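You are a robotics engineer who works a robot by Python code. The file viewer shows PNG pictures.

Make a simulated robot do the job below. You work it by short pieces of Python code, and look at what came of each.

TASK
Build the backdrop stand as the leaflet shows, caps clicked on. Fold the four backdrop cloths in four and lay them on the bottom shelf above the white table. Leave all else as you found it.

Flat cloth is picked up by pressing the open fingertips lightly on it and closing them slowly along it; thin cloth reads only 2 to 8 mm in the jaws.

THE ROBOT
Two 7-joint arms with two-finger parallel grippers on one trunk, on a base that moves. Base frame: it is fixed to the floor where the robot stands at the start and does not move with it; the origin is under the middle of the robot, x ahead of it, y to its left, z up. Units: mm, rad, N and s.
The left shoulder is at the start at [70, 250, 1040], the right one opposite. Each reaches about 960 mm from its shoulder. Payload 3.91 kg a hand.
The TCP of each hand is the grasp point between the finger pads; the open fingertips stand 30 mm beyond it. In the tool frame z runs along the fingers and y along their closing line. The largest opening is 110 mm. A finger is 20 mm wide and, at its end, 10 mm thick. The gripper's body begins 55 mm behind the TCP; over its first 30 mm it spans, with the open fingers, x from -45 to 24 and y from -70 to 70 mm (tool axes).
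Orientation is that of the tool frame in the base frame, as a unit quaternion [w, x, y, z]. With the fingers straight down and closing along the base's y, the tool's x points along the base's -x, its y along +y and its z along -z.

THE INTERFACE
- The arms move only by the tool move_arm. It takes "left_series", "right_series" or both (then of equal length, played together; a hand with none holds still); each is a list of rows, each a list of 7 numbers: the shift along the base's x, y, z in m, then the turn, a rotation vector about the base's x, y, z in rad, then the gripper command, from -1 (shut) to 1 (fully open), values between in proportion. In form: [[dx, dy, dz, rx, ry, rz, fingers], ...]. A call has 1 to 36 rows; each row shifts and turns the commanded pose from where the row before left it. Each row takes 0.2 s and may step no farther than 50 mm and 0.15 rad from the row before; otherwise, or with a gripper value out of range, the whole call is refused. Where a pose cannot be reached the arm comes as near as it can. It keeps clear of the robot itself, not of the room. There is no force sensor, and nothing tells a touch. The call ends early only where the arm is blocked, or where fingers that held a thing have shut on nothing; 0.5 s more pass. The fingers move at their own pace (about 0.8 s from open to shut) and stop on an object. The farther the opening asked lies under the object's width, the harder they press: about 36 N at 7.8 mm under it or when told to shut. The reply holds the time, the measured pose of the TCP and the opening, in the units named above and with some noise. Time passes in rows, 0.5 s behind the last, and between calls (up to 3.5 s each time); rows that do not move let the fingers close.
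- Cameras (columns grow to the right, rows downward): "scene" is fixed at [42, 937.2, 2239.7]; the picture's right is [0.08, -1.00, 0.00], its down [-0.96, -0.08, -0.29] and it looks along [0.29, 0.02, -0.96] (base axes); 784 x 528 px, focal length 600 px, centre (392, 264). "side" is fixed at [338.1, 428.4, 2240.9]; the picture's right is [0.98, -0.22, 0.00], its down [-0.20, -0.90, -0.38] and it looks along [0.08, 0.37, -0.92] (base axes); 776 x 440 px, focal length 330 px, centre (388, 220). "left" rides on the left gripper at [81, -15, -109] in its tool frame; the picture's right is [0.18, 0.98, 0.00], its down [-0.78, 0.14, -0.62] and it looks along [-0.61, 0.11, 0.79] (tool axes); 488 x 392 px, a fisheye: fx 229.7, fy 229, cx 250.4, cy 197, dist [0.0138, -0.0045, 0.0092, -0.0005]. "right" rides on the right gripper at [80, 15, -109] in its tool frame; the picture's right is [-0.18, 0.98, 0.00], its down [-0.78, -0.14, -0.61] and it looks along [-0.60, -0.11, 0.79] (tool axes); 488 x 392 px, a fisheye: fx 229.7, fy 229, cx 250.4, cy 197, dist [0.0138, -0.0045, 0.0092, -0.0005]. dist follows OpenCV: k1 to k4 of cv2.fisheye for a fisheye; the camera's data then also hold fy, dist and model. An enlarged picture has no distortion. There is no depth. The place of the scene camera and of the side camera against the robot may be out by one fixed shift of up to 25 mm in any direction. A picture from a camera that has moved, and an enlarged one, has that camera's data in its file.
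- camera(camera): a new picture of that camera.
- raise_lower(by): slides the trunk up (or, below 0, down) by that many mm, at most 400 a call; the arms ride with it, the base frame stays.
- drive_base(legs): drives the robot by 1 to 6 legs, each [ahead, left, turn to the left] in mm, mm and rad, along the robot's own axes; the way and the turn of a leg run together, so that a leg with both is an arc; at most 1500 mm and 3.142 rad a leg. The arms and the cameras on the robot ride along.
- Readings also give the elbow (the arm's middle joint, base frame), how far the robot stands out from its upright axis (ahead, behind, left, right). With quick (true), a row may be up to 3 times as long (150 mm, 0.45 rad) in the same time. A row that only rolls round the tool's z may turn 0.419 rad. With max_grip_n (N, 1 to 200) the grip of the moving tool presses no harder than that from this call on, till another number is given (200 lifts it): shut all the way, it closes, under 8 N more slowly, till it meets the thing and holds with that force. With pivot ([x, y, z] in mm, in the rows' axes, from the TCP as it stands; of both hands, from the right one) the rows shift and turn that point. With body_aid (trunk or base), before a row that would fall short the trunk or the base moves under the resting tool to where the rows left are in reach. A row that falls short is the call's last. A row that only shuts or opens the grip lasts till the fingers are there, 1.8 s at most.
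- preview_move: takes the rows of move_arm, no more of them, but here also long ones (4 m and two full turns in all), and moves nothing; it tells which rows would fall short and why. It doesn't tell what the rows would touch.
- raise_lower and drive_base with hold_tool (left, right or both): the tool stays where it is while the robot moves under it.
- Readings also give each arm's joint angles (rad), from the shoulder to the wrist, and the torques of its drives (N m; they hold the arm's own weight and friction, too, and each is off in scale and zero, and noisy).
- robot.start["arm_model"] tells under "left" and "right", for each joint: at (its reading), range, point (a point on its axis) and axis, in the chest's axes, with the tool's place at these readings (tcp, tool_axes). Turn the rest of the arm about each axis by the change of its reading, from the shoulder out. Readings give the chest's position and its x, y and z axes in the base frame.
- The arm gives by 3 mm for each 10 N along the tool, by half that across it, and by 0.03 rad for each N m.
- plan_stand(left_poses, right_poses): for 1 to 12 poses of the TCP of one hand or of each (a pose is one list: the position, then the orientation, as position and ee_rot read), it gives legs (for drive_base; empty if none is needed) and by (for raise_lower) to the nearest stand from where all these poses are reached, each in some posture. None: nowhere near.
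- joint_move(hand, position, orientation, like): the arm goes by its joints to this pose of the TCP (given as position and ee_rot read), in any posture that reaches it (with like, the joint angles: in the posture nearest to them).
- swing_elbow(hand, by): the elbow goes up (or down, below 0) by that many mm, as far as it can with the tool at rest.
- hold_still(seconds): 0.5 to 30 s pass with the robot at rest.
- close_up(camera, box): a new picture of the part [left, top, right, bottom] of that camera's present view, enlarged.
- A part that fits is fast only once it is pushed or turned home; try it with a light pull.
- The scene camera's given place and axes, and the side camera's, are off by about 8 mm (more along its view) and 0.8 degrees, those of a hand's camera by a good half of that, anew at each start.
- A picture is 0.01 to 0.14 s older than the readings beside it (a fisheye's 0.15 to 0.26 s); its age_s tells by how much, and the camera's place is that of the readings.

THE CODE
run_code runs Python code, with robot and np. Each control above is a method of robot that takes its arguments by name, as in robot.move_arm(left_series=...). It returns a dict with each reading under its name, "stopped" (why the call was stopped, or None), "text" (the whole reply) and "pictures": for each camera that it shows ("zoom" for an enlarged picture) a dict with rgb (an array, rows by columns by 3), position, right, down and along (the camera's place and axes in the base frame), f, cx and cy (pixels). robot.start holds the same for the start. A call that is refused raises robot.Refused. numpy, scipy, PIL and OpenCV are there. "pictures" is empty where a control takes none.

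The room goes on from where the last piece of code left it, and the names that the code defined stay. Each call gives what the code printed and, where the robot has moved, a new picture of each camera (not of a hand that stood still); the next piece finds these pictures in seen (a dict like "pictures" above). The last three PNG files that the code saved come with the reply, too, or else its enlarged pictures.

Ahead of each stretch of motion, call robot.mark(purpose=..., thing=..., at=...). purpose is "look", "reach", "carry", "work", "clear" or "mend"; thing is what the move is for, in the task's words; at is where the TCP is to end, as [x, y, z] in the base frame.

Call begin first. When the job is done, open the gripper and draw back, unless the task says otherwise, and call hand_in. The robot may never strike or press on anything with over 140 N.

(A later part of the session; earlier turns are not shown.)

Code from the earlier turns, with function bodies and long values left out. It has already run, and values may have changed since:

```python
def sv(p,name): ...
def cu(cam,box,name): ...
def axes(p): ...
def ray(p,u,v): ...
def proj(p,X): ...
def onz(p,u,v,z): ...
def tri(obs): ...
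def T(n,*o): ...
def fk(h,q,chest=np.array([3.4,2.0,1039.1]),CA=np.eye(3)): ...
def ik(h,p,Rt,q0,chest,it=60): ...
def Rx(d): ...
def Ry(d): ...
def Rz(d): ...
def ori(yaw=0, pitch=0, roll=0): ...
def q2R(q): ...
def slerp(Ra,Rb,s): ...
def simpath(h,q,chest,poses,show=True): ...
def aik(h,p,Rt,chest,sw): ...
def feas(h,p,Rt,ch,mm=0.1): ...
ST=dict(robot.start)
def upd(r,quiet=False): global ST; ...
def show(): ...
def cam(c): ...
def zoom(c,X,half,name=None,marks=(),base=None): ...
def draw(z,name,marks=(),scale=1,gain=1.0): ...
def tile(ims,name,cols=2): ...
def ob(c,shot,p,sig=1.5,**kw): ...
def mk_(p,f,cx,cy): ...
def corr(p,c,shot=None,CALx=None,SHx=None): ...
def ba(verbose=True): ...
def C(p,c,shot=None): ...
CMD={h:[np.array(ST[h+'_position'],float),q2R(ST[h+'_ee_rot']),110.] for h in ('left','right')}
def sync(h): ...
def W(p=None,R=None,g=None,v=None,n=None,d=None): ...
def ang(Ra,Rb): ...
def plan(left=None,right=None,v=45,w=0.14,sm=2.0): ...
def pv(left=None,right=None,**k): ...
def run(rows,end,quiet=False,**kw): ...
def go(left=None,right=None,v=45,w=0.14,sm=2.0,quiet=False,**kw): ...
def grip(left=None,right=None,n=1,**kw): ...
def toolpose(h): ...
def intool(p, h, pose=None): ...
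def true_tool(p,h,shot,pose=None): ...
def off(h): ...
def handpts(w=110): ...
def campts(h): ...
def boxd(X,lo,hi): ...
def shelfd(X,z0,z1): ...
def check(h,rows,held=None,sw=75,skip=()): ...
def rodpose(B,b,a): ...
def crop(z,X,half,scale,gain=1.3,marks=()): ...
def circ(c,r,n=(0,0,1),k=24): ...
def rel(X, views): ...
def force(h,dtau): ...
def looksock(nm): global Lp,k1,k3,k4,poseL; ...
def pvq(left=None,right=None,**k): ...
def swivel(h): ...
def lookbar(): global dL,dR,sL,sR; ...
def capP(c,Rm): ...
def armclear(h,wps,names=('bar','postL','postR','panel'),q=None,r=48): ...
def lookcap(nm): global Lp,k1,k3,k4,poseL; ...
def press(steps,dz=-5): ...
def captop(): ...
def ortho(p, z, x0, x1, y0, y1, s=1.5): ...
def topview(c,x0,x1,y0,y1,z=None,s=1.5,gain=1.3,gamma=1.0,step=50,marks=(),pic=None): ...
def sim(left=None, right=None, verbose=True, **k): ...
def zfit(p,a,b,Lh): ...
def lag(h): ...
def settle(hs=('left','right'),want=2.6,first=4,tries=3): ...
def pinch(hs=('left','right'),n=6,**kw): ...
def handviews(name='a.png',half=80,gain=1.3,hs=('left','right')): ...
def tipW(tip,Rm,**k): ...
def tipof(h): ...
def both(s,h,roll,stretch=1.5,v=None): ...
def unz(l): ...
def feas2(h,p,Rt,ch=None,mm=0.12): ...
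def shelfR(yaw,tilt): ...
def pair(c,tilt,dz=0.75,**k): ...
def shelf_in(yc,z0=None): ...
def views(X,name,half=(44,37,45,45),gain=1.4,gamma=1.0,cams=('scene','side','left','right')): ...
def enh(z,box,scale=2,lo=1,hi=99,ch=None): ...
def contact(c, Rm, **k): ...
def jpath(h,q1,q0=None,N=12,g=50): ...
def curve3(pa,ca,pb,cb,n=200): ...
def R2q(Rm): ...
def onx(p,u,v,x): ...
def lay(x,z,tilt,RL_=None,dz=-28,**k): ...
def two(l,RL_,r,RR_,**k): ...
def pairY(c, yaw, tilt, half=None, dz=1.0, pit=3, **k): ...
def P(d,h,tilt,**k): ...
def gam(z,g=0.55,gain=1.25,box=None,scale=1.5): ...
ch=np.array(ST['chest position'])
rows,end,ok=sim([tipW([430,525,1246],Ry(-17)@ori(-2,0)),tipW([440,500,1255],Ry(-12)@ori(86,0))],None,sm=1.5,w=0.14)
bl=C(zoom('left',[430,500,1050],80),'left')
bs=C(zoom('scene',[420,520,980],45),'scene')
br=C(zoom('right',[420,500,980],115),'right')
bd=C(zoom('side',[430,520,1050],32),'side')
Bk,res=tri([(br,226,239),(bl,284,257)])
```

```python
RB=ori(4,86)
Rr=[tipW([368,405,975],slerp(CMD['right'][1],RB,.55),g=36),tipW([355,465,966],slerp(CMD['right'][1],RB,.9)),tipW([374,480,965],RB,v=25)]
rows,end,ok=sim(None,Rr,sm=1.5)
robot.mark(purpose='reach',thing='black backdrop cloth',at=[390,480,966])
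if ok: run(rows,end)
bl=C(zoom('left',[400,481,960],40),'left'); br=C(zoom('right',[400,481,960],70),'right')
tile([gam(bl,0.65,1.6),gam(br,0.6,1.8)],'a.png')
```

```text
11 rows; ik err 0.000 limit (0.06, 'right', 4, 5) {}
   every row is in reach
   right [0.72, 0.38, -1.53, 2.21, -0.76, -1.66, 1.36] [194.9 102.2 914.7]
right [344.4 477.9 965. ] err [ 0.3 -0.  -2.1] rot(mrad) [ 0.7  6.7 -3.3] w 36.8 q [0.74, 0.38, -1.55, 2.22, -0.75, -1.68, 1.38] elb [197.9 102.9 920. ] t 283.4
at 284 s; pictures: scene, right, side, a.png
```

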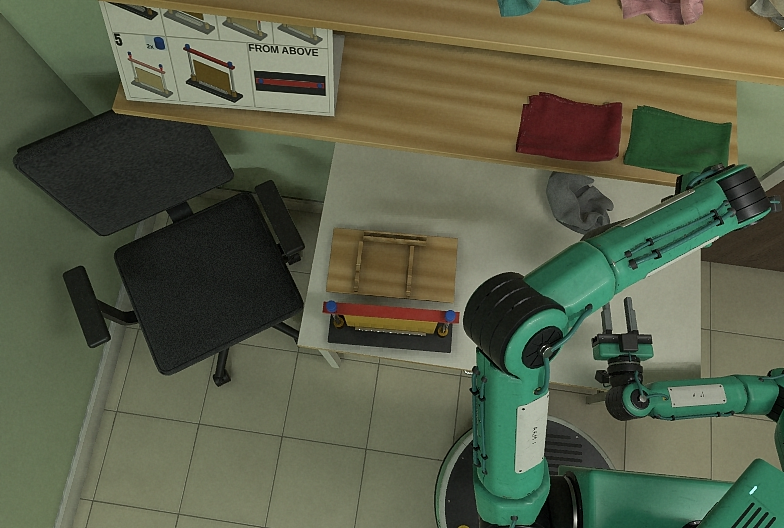

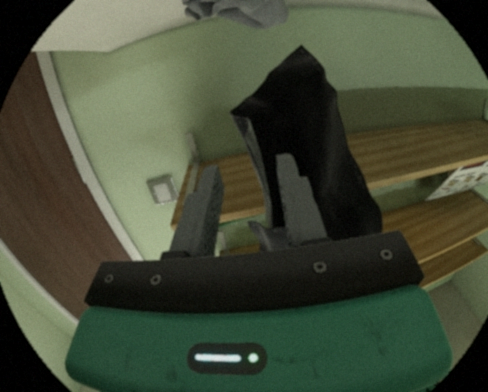

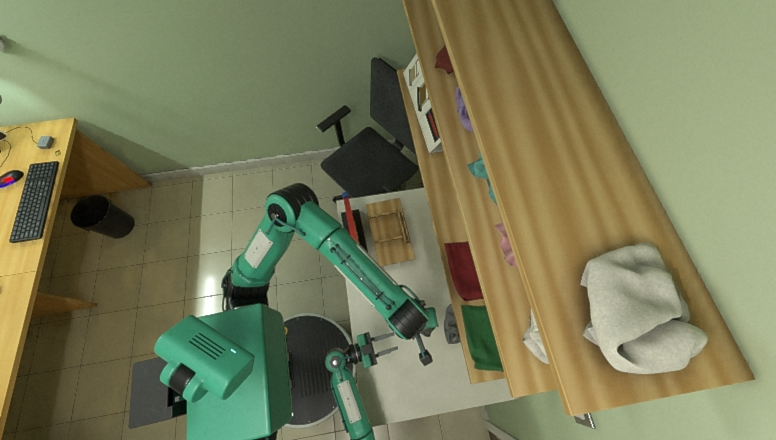

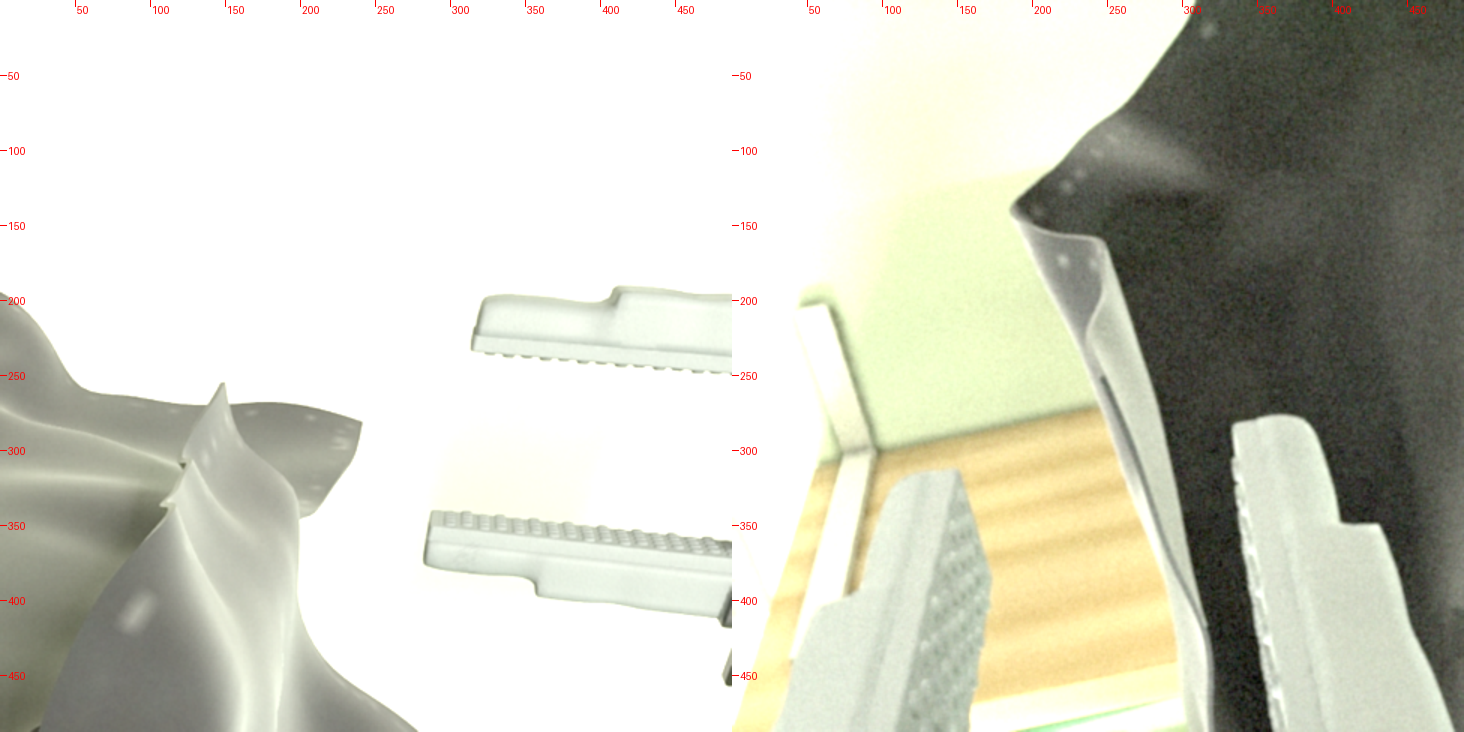

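```python
Bk,res=tri([(br,237,222),(bl,241,281)]); print('B',Bk,res)
print('hem up',tri([(br,262,295),(bl,208,342)]),'bottom',tri([(br,247,160),(bl,130,270)]))
# fingertips as the cameras see them
print('tip +y',tri([(br,334,283),(bl,288,341)]),'tip -y',tri([(br,150,313),(bl,315,232)]),'told',tipof('right'))
```

```text
B [390.9 479.6 942.7] [1.9, 1.9]
hem up (array([399.6, 490.1, 967. ]), [10.3, 10.3]) bottom (array([435.2, 483.1, 940.4]), [1.1, 1.1])
tip +y (array([367.7, 497. , 951.3]), [1.6, 1.6]) tip -y (array([369. , 458.9, 950.6]), [1.7, 1.7]) told [374. 480. 965.]
at 284 s; pictures: none, as the robot has not moved
```

```python
go(right=[tipW([419,484,959.5],RB,v=20),W(g=0,n=4),W(n=1)],sm=0.5)
bl=C(zoom('left',[400,481,960],40),'left'); br=C(zoom('right',tipof('right'),70),'right')
tile([gam(bl,0.65,1.6),gam(br,0.6,1.8)],'a.png')
```

```text
right [390.7 482.3 959.4] err [ 1.6  0.4 -2.2] rot(mrad) [ 3.6  3.9 -3.4] w 1.9 q [0.78, 0.39, -1.5, 2.12, -0.69, -1.58, 1.42] elb [209.1 102.2 930.1] t 286.0
at 287 s; pictures: scene, right, side, a.png
```

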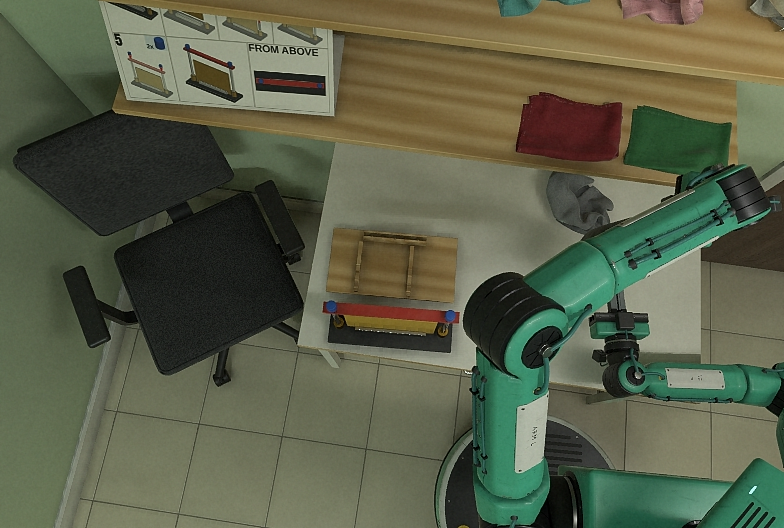

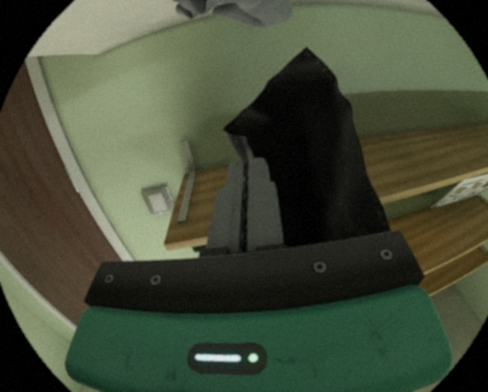

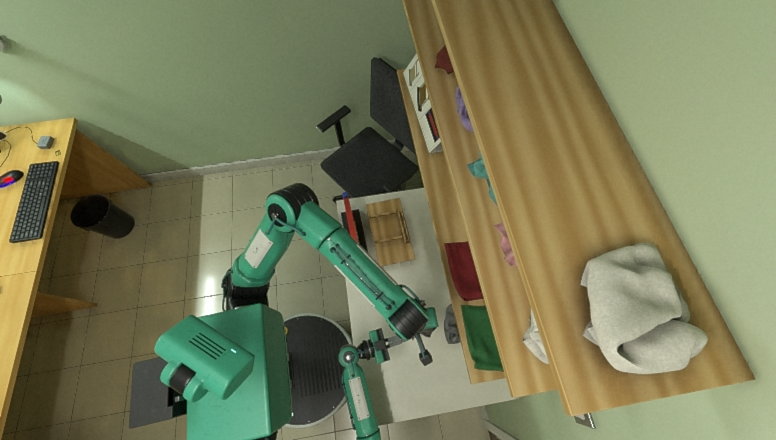

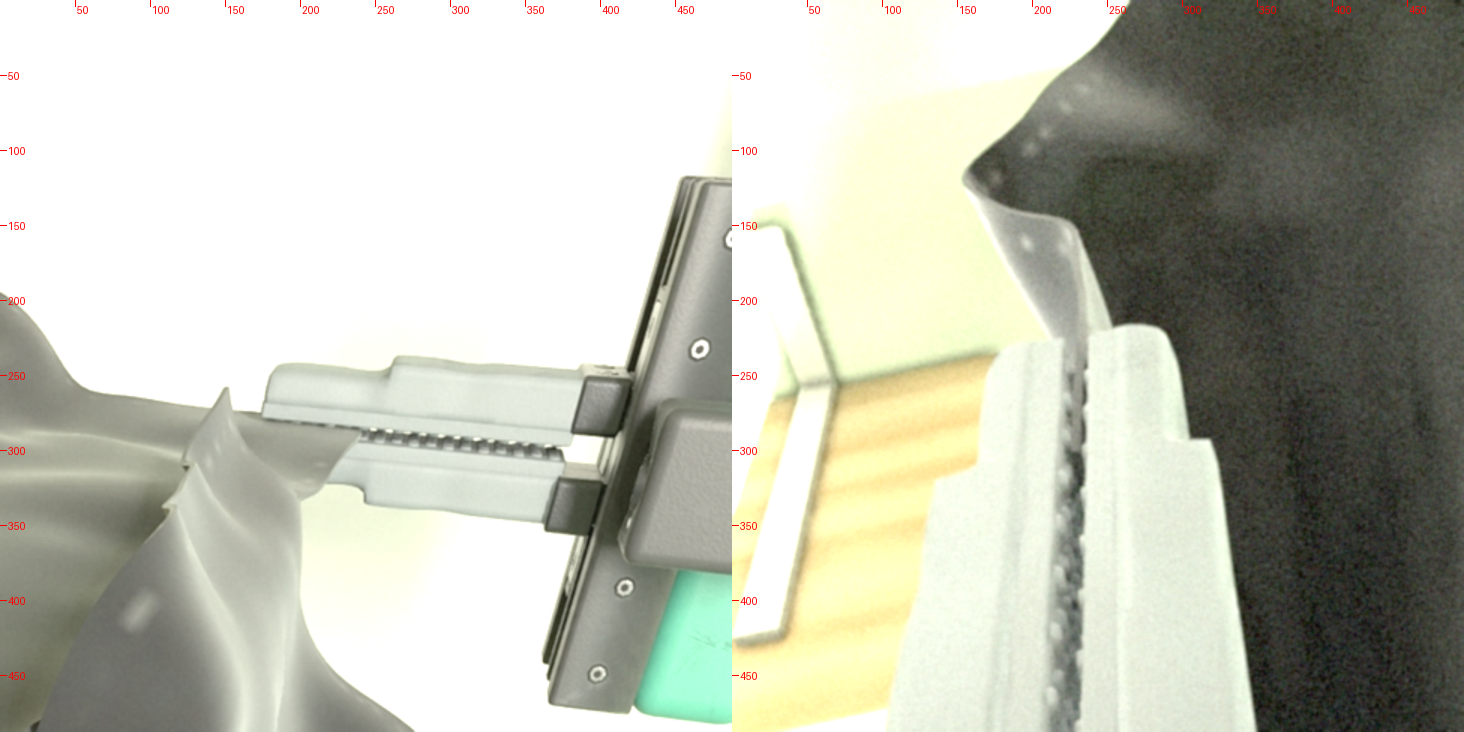

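```python
RLh=ori(-48,0); RRh=ori(90,2)
L=[tipW([415,545,1200],Ry(-8)@ori(35,0)),tipW([370,572,1120],ori(-15,0)),tipW([325,570,1045],RLh)]
Rr=[tipW([400,420,975],ori(35,62)),tipW([362,335,1005],ori(68,30)),tipW([325,278,1045],RRh)]
rows,end,ok=sim(L,Rr,sm=2)
robot.mark(purpose='work',thing='black backdrop cloth',at=[325,277,1075])
if ok: run(rows,end)
v=views([325,425,930],name='v.png',half=(75,50,170,150),gain=1.5,gamma=0.7)
```

```text
20 rows; ik err 0.000 limit (0.14, 'right', 4, 7) {}
   every row is in reach
   left [2.08, 0.53, -1.95, 2.1, 1.91, -1.27, 0.59] [ 256.8  919.5 1367.2]
   right [1.81, 0.93, -1.66, 2.19, 1.76, -1.54, -0.31] [ 193.2  -75.8 1258.7]
left [ 324.9  570.4 1073.6] err [-0.1  0.4 -1.4] rot(mrad) [-6.5  5.1  3.5] w 2.0 q [2.08, 0.54, -1.94, 2.11, 1.91, -1.27, 0.61] elb [ 256.1  923.  1365. ] t 291.0
right [ 326.2  276.5 1073.4] err [ 1.2 -0.5 -1.6] rot(mrad) [-3.8  0.  -2.8] w 1.9 q [1.79, 0.93, -1.62, 2.2, 1.75, -1.56, -0.3] elb [ 191.   -74.9 1253.8] t 291.0
at 293 s; pictures: scene, right, left, side, v.png
```

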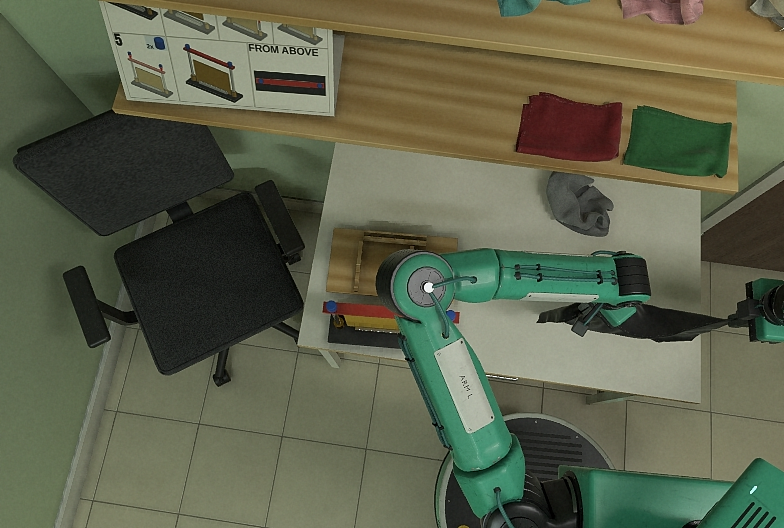

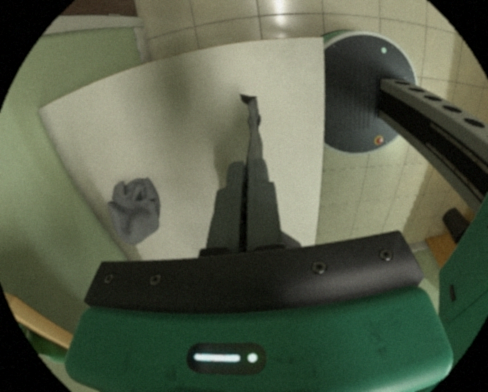

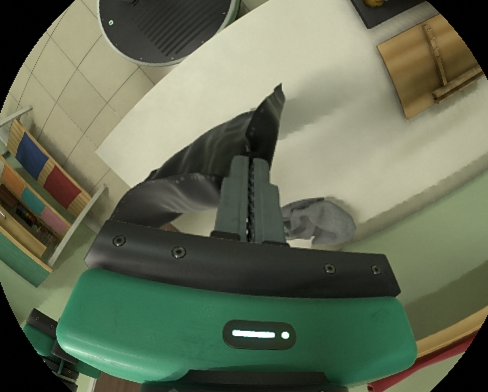

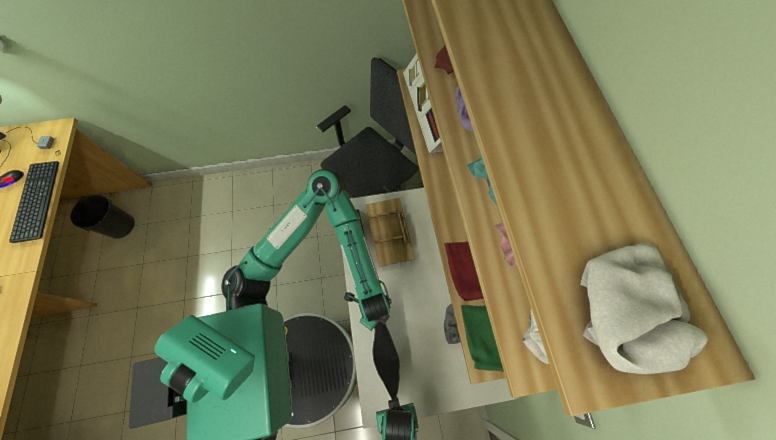

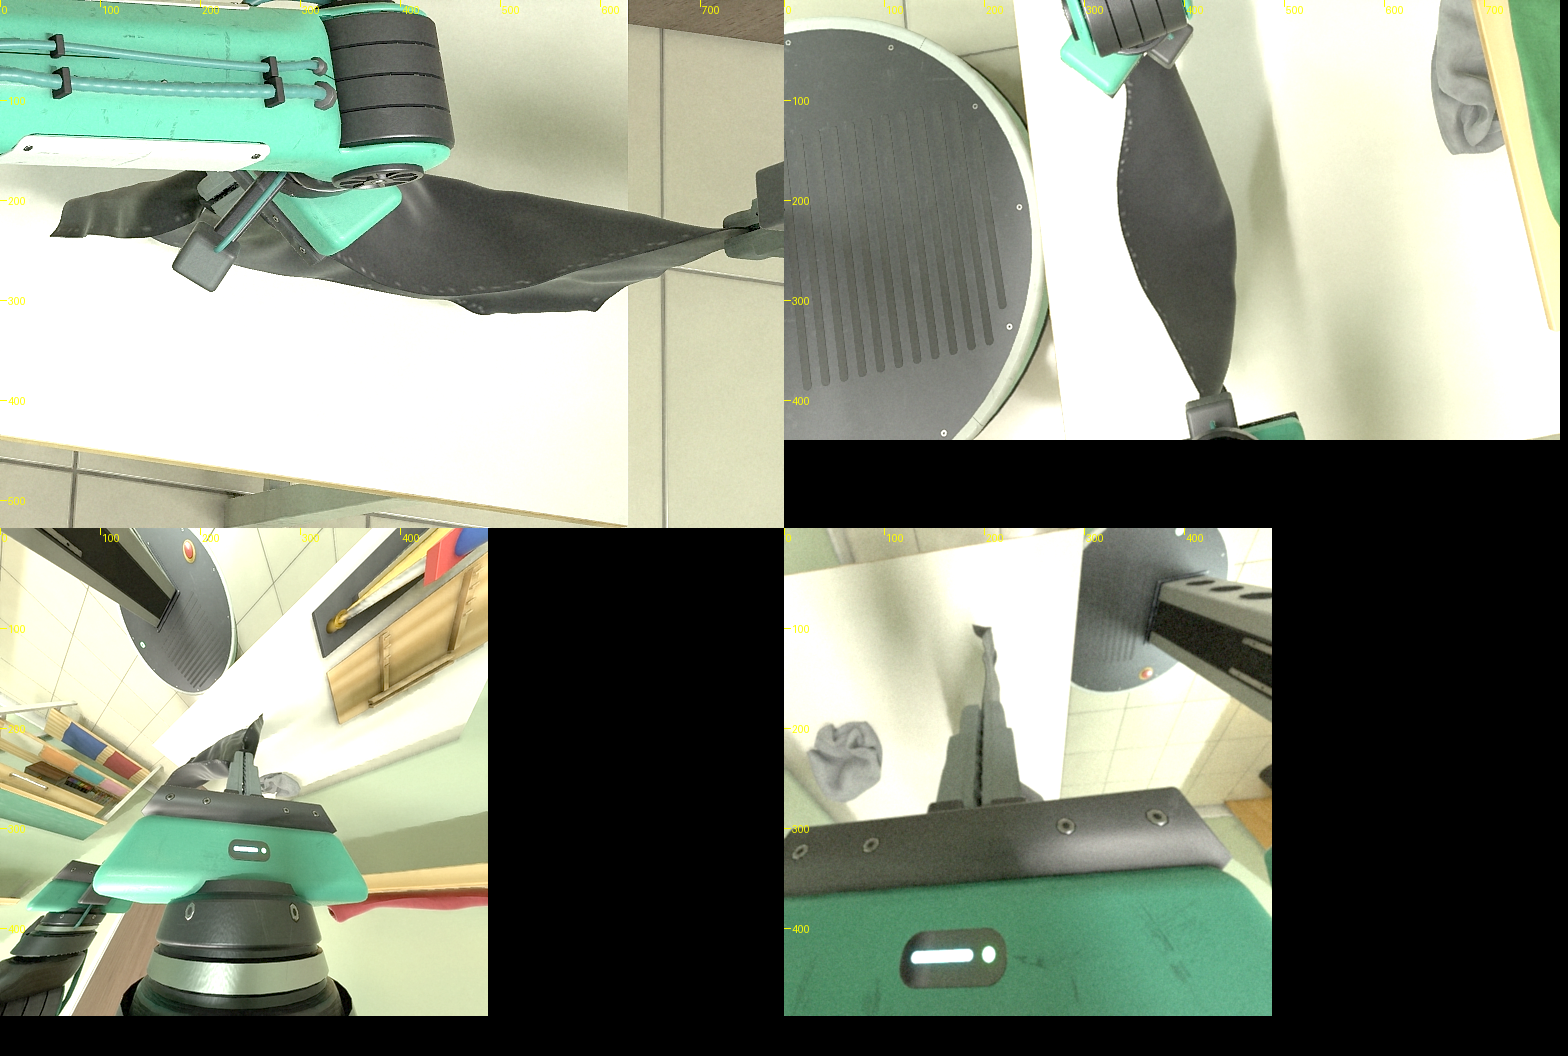

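```python
hem=curve3(v['scene'],[(335,255),(370,282),(420,294),(470,294),(530,284),(600,262),(660,245),(720,230)],v['side'],[(345,85),(340,130),(333,190),(338,235),(355,280),(385,335),(415,392),(425,410)])
print(np.linalg.norm(np.diff(hem,axis=0),axis=1).sum()+np.linalg.norm(hem[0]-tipof('left'))+np.linalg.norm(hem[-1]-tipof('right')))
zl=C(zoom('left',[325,540,950],90),'left')
print('A',tri([(v['scene'],51,236),(v['left'],262,186)]),'C',tri([(v['scene'],483,314),(v['right'],205,99)]),tri([(v['scene'],455,302),(v['right'],190,97)]))
zs=C(zoom('scene',[325,430,930],72),'scene')
tile([gam(zl,0.65,1.6),gam(zs,0.65,1.6,[0,130,784,400],1.5)],'a.png')
```

```text
(335, 255) [ 298.7  499.4 1020. ] [0.1, 0.1] 28
(370, 282) [ 288.6  472.3 1000.9] [0.1, 0.1] 51
(420, 294) [ 283.4  444.9 1004.8] [0.0, 0.0] 73
(470, 294) [ 283.9  420.1 1014.8] [0.0, 0.0] 93
(530, 284) [ 290.6  390.2 1025.7] [0.0, 0.0] 118
(600, 262) [ 301.9  360.6 1048.4] [0.0, 0.0] 145
(660, 245) [ 311.2  334.1 1063.5] [0.0, 0.0] 170
(720, 230) [ 321.5  303.6 1069.6] [0.3, 0.3] 199
340.7644920958194
A (array([340.3, 618.5, 826.5]), [3.4, 3.4]) C (array([326.6, 300.6, 756. ]), [3.3, 3.3]) (array([347.3, 302.8, 714.8]), [8.9, 8.9])
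at 294 s; pictures: none, as the robot has not moved
```

```python
zr=C(zoom('right',[325,310,830],45),'right')
tile([gam(zl,0.65,1.6),gam(zr,0.65,1.6)],'b.png'); gam(zs,0.65,1.6,[0,130,784,400],2).save('c.png')
```

```text
at 294 s; pictures: b.png, c.png
```

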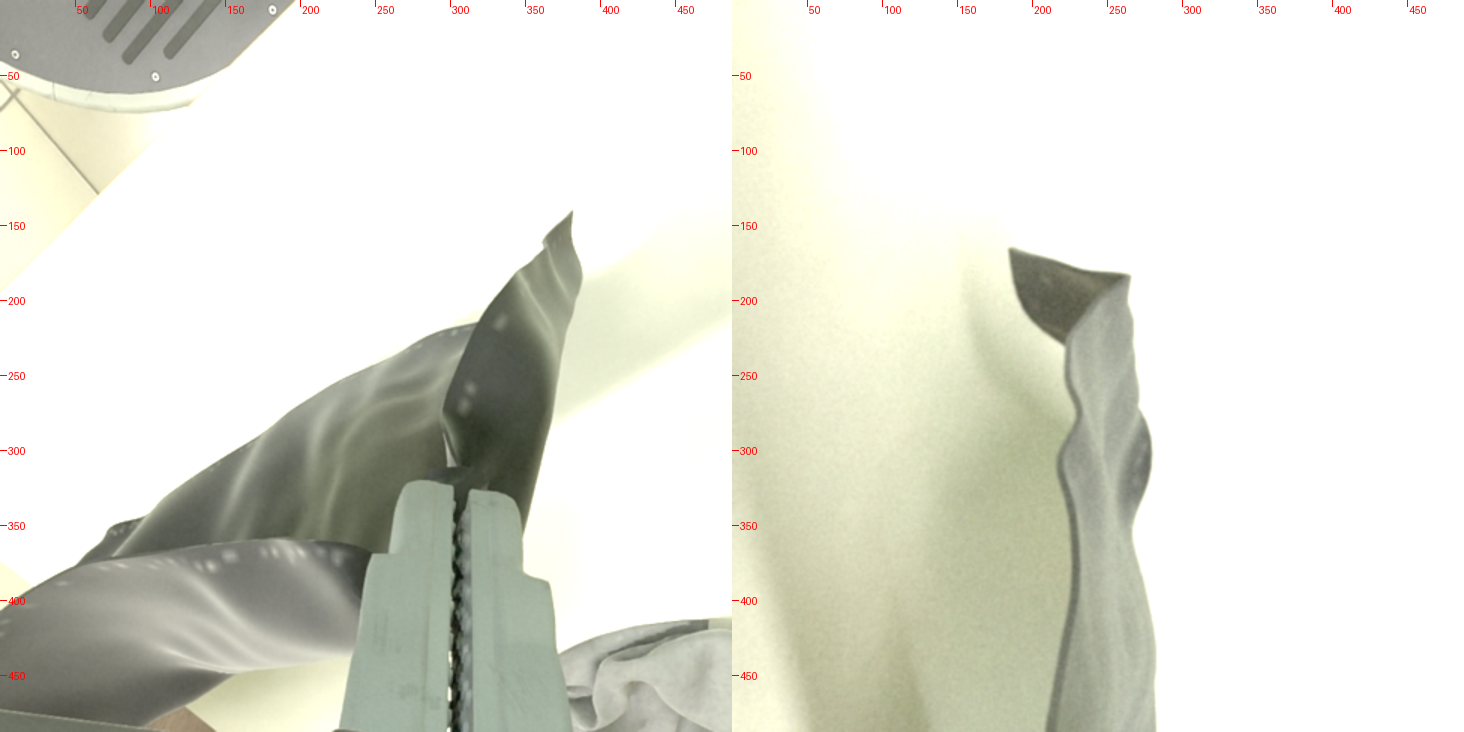

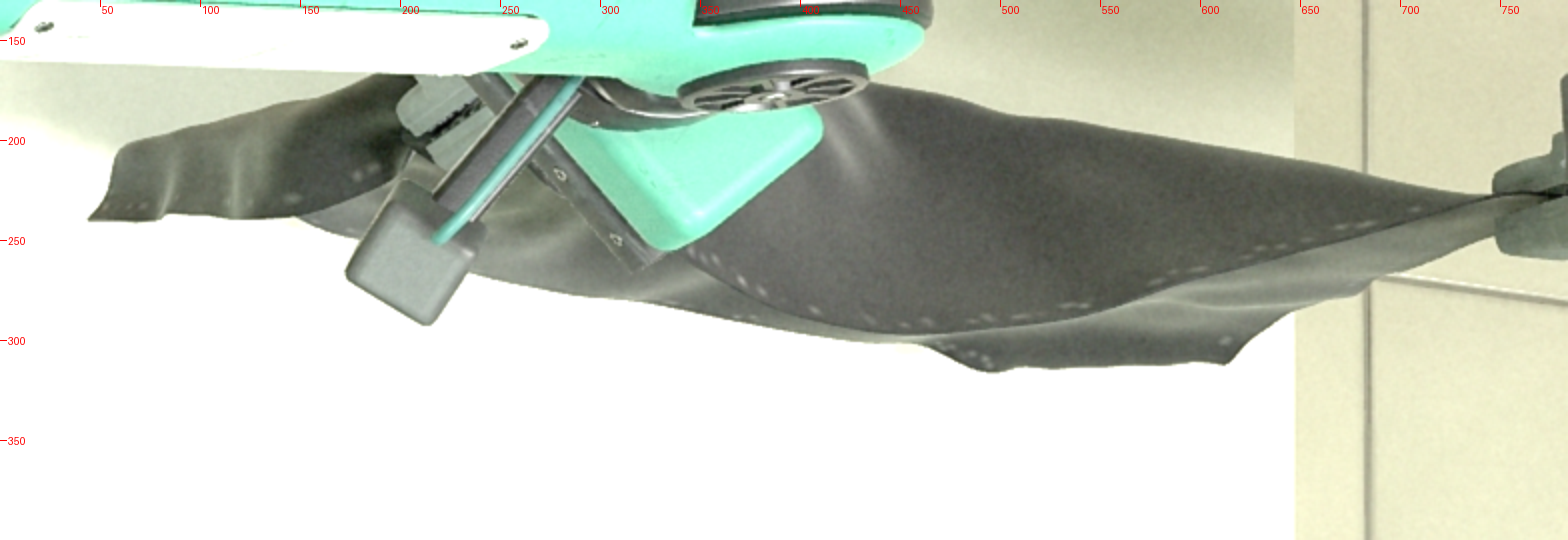

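```python
rows,end,ok=sim([tipW([305,586,1050],RLh)],[tipW([305,268,1055],RRh)],sm=0.8,v=20)
if ok: run(rows,end)
v=views([305,425,930],name='v.png',half=(75,50,170,120),gain=1.5,gamma=0.7)
```

```text
3 rows; ik err 0.000 limit (0.26, 'right', 4, 2) {}
   every row is in reach
   left [2.1, 0.59, -1.95, 2.17, 1.91, -1.28, 0.61] [ 243.9  937.7 1369.1]
   right [1.81, 0.97, -1.61, 2.25, 1.79, -1.58, -0.29] [ 179.3  -87.6 1255.6]
left [ 305.7  586.4 1078.2] err [ 0.7  0.4 -1.8] rot(mrad) [-6.5  5.1  3.5] w 2.0 q [2.1, 0.59, -1.94, 2.18, 1.91, -1.28, 0.63] elb [ 243.9  940.9 1366.9] t 295.4
right [ 307.4  266.7 1082.7] err [ 2.4 -0.3 -2.3] rot(mrad) [-3.8  0.  -2.8] w 1.9 q [1.81, 0.98, -1.61, 2.25, 1.78, -1.58, -0.29] elb [ 177.1  -86.1 1255. ] t 295.4
at 297 s; pictures: scene, right, left, side, v.png
```

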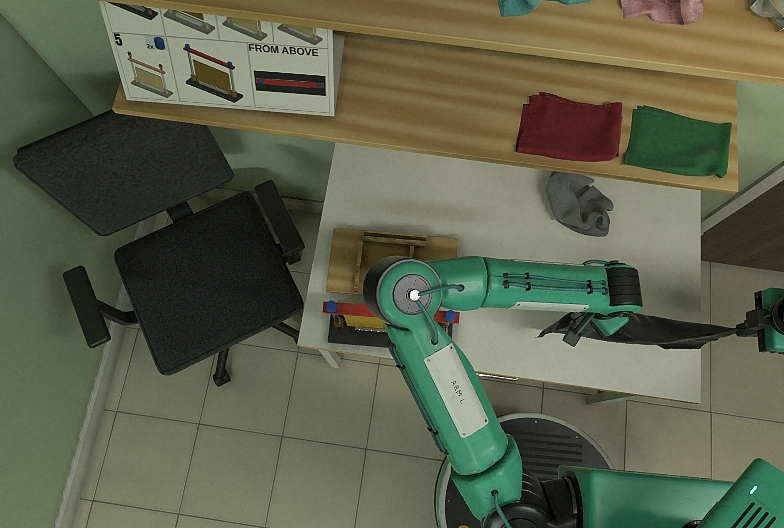

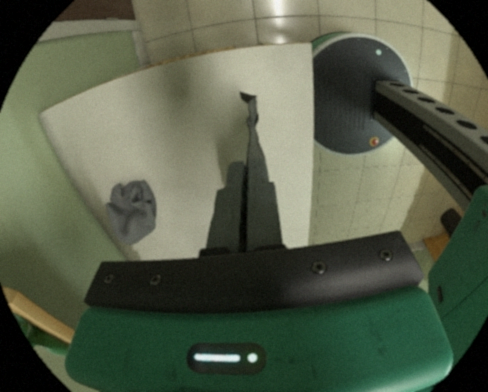

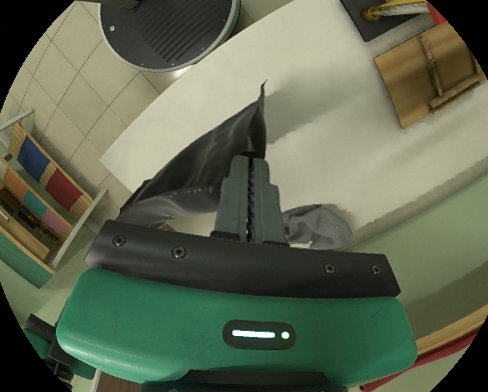

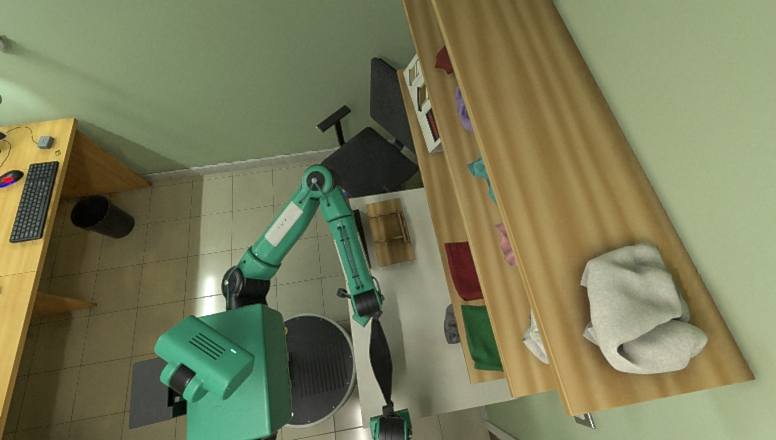

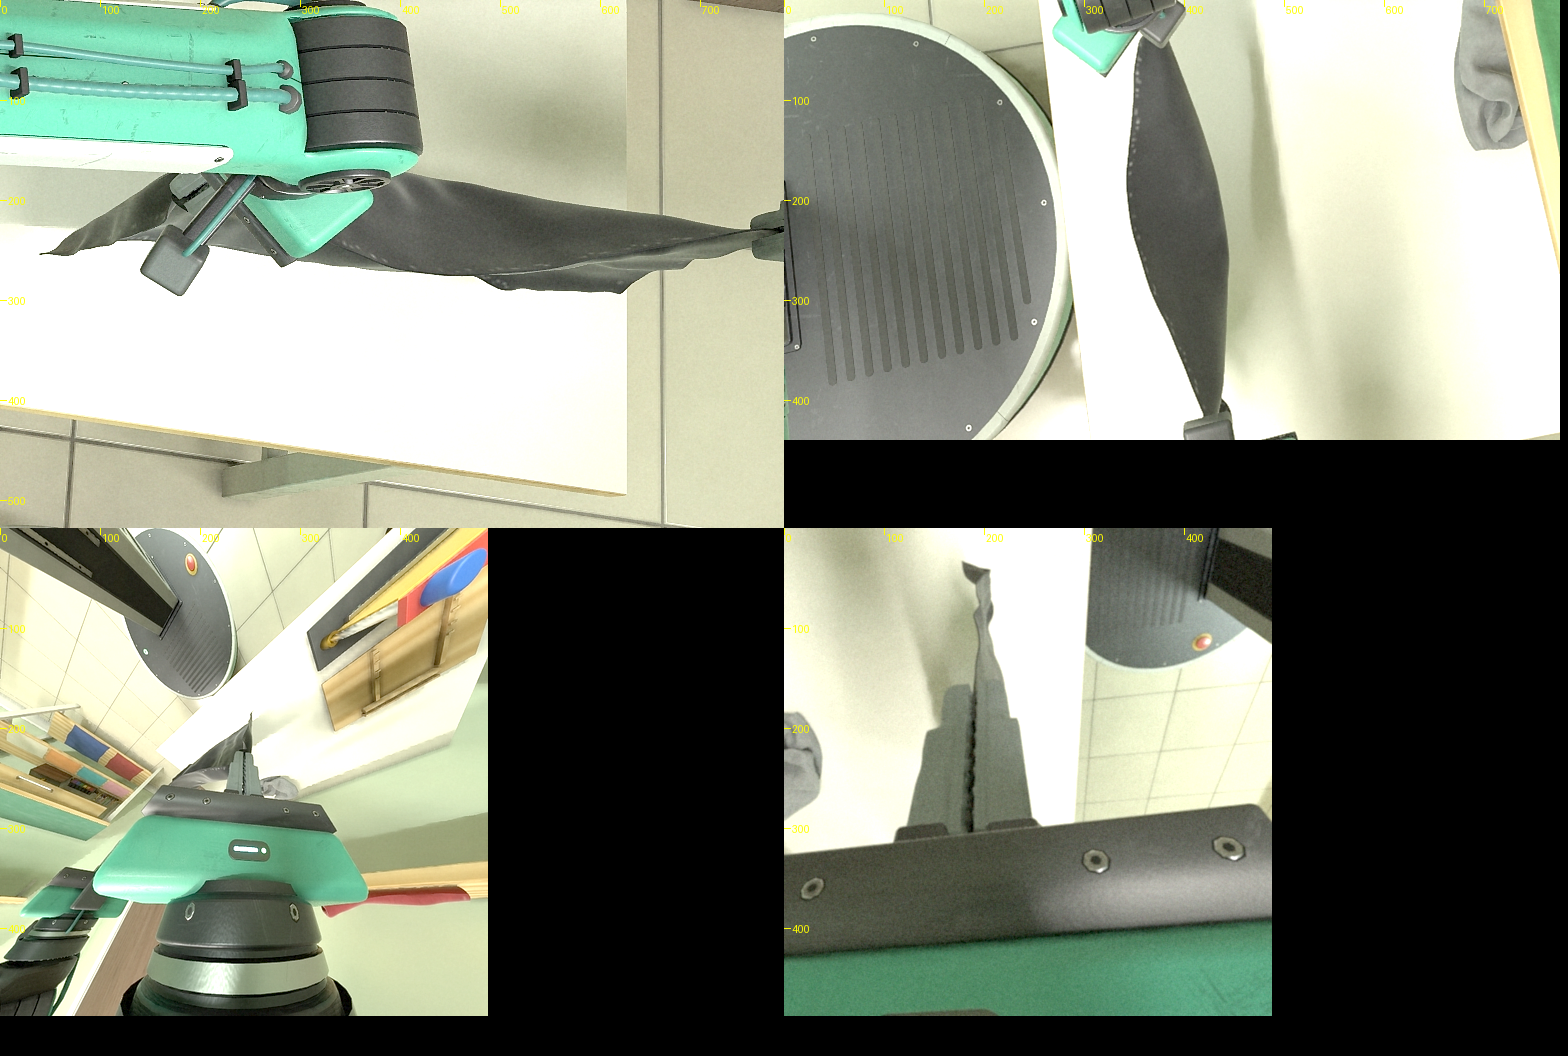

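```python
hem=curve3(v['scene'],[(320,245),(360,263),(420,272),(480,275),(540,271),(600,259),(660,245),(730,233)],v['side'],[(355,45),(350,100),(343,170),(347,220),(360,270),(385,330),(405,380),(420,415)])
print(np.linalg.norm(np.diff(hem,axis=0),axis=1).sum()+np.linalg.norm(hem[0]-tipof('left'))+abs(hem[-1][1]-tipof('right')[1]))
print('A',tri([(v['scene'],40,254),(v['left'],251,185)]),'C',tri([(v['scene'],500,290),(v['right'],206,42)]),tri([(v['scene'],470,270),(v['right'],178,33)]))
zl=C(zoom('left',[305,400,850],45),'left'); gam(zl,0.65,1.6).save('b.png')
for zz in (770,790,810,830): X=onz(v['right'],178,33,zz); Y=onz(v['right'],206,42,zz); print(np.round(X),np.round(proj(zl,X)),np.round(Y),np.round(proj(zl,Y)))
```

```text
(320, 245) [ 286.4  505.2 1014.6] [0.1, 0.1] 42
(360, 263) [ 278.5  480.9 1010.8] [0.2, 0.2] 60
(420, 272) [ 274.2  451.4 1022.9] [0.1, 0.1] 81
(480, 275) [ 274.3  419.9 1029.2] [0.1, 0.1] 104
(540, 271) [ 279.2  386.7 1031.3] [0.1, 0.1] 129
(600, 259) [ 286.3  359.  1045.1] [0.0, 0.0] 151
(660, 245) [ 292.2  337.  1068.3] [0.1, 0.1] 170
(730, 233) [ 300.4  302.8 1077.3] [0.2, 0.2] 199
349.250182260653
A (array([320. , 603.6, 735.7]), [0.2, 0.2]) C (array([310.1, 292.3, 770.2]), [6.4, 6.4]) (array([337.9, 289.7, 714.8]), [1.7, 1.7])
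[331. 277. 770.] [203. 349.] [304. 291. 770.] [173. 297.]
[330. 272. 790.] [179. 375.] [303. 285. 790.] [150. 325.]
[328. 268. 810.] [154. 402.] [303. 280. 810.] [124. 355.]
[326. 263. 830.] [127. 432.] [303. 275. 830.] [ 97. 387.]
at 297 s; pictures: b.png
```

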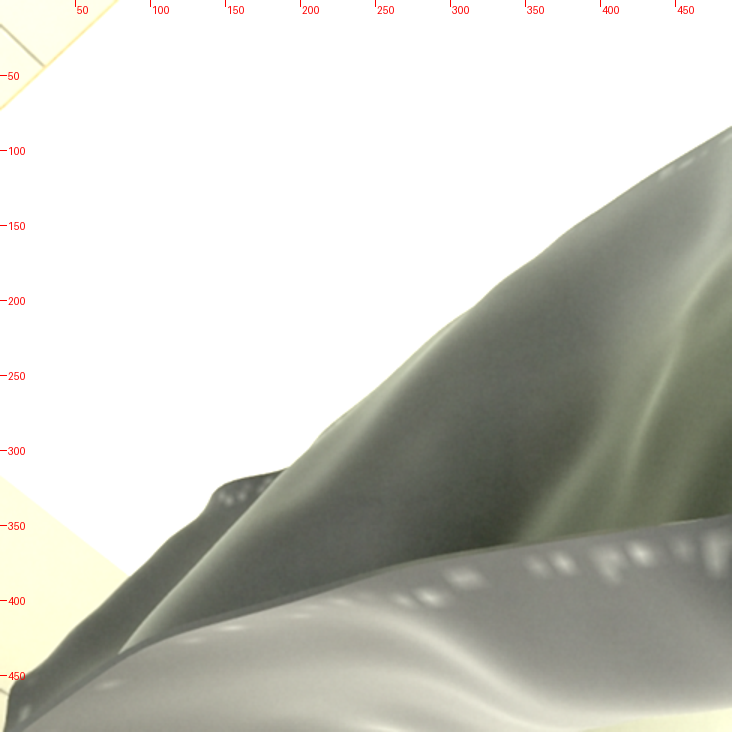

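```python
yl,yr=597,260
def lay(x,z,tilt,dz=6,**k):
    return tipW([x,yl,z+dz],RLh,**k),tipW([x,yr,z],Ry(-tilt)@RRh,**k)
seq=[lay(300,1024,2,dz=0,v=20),lay(352,1008,6,dz=0,v=30),lay(400,965,14,dz=3,v=35),lay(488,880,25,v=40)]
L,Rr=unz(seq); rows,end,ok=sim(L,Rr,sm=1.2)
robot.mark(purpose='work',thing='black backdrop cloth',at=[475,259,907])
if ok: run(rows,end)
im=topview('scene',230,600,200,700,s=1.7,gain=1.5,gamma=0.7); im2=topview('side',230,600,200,700,s=1.7,gain=1.3,gamma=0.7); tile([im,im2],'a.png')
```

```text
10 rows; ik err 0.000 limit (0.22, 'right', 4, 1) {}
   every row is in reach
   left [1.74, 0.44, -2.07, 1.59, 1.74, -1.14, 0.24] [ 310.5  885.5 1256. ]
   right [1.48, 0.87, -1.79, 1.95, 1.0, -1.13, -0.33] [ 217.7  -59.7 1171.2]
left [488.6 597.1 914. ] err [ 0.6  0.1 -2. ] rot(mrad) [-2.8  3.5 -2.8] w 2.0 q [1.75, 0.44, -2.08, 1.6, 1.74, -1.14, 0.25] elb [ 310.1  888.9 1257. ] t 300.2
right [477.3 258.7 904.8] err [ 2.  -0.3 -2.4] rot(mrad) [ 1.3  4.4 -0.1] w 1.9 q [1.49, 0.87, -1.8, 1.95, 1.0, -1.12, -0.32] elb [ 215.   -57.9 1175. ] t 300.2
at 300 s; pictures: scene, right, left, side, a.png
```

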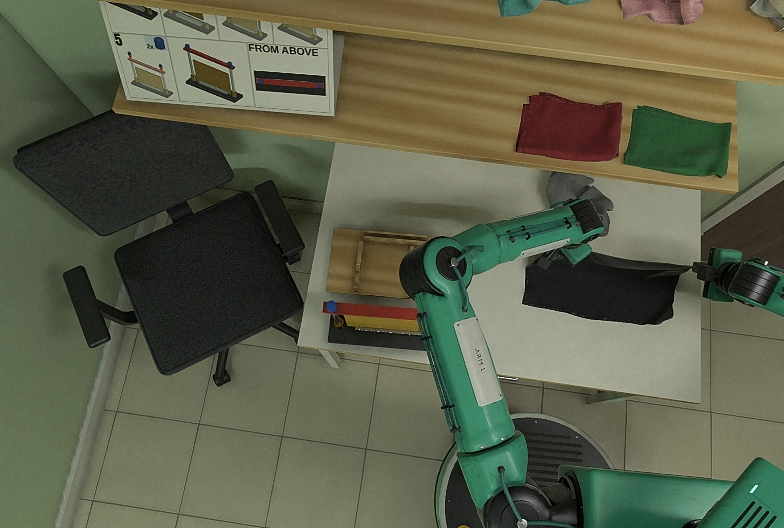

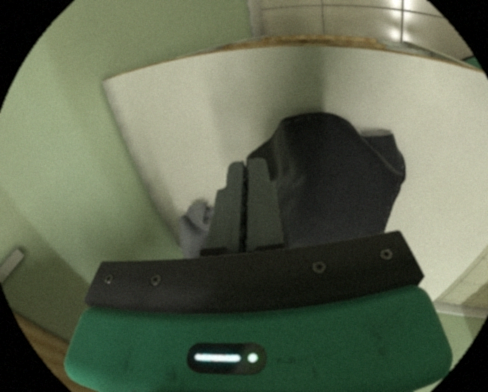

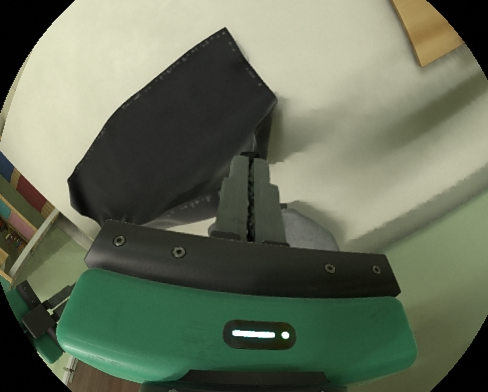

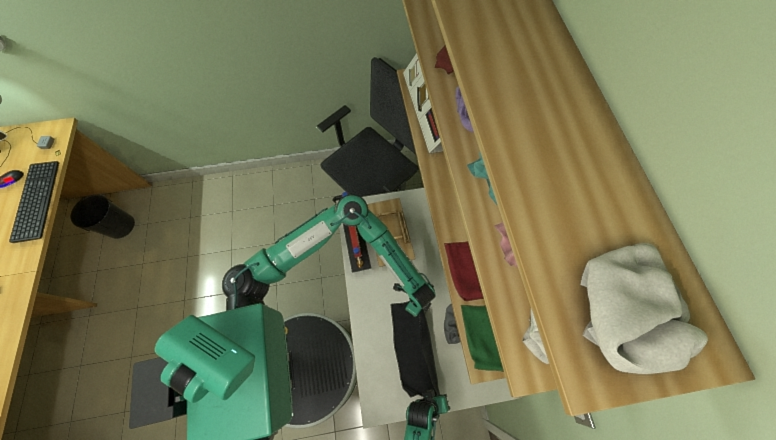

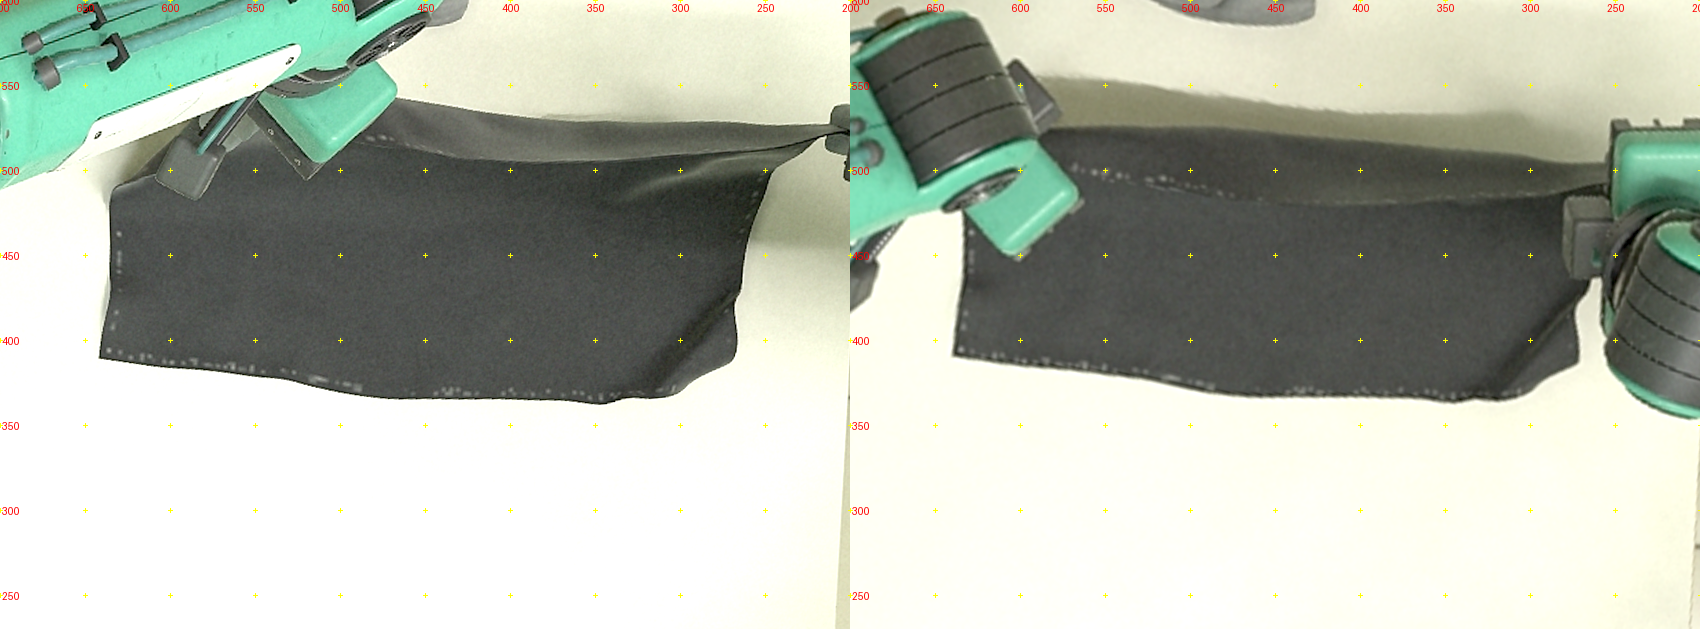

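```python
Xc=[385,290,770]
zr=C(zoom('right',Xc,50),'right'); zs=C(zoom('scene',Xc,22),'scene'); zl=C(zoom('left',Xc,35),'left'); zd=C(zoom('side',Xc,14),'side')
tile([gam(zr,0.8,2.6),gam(zs,0.8,2.8,[100,0,700,528],1.39),gam(zl,0.8,2.6),gam(zd,0.8,2.4,[100,0,700,440],1.39)],'b.png')
```

```text
at 300 s; pictures: b.png
```

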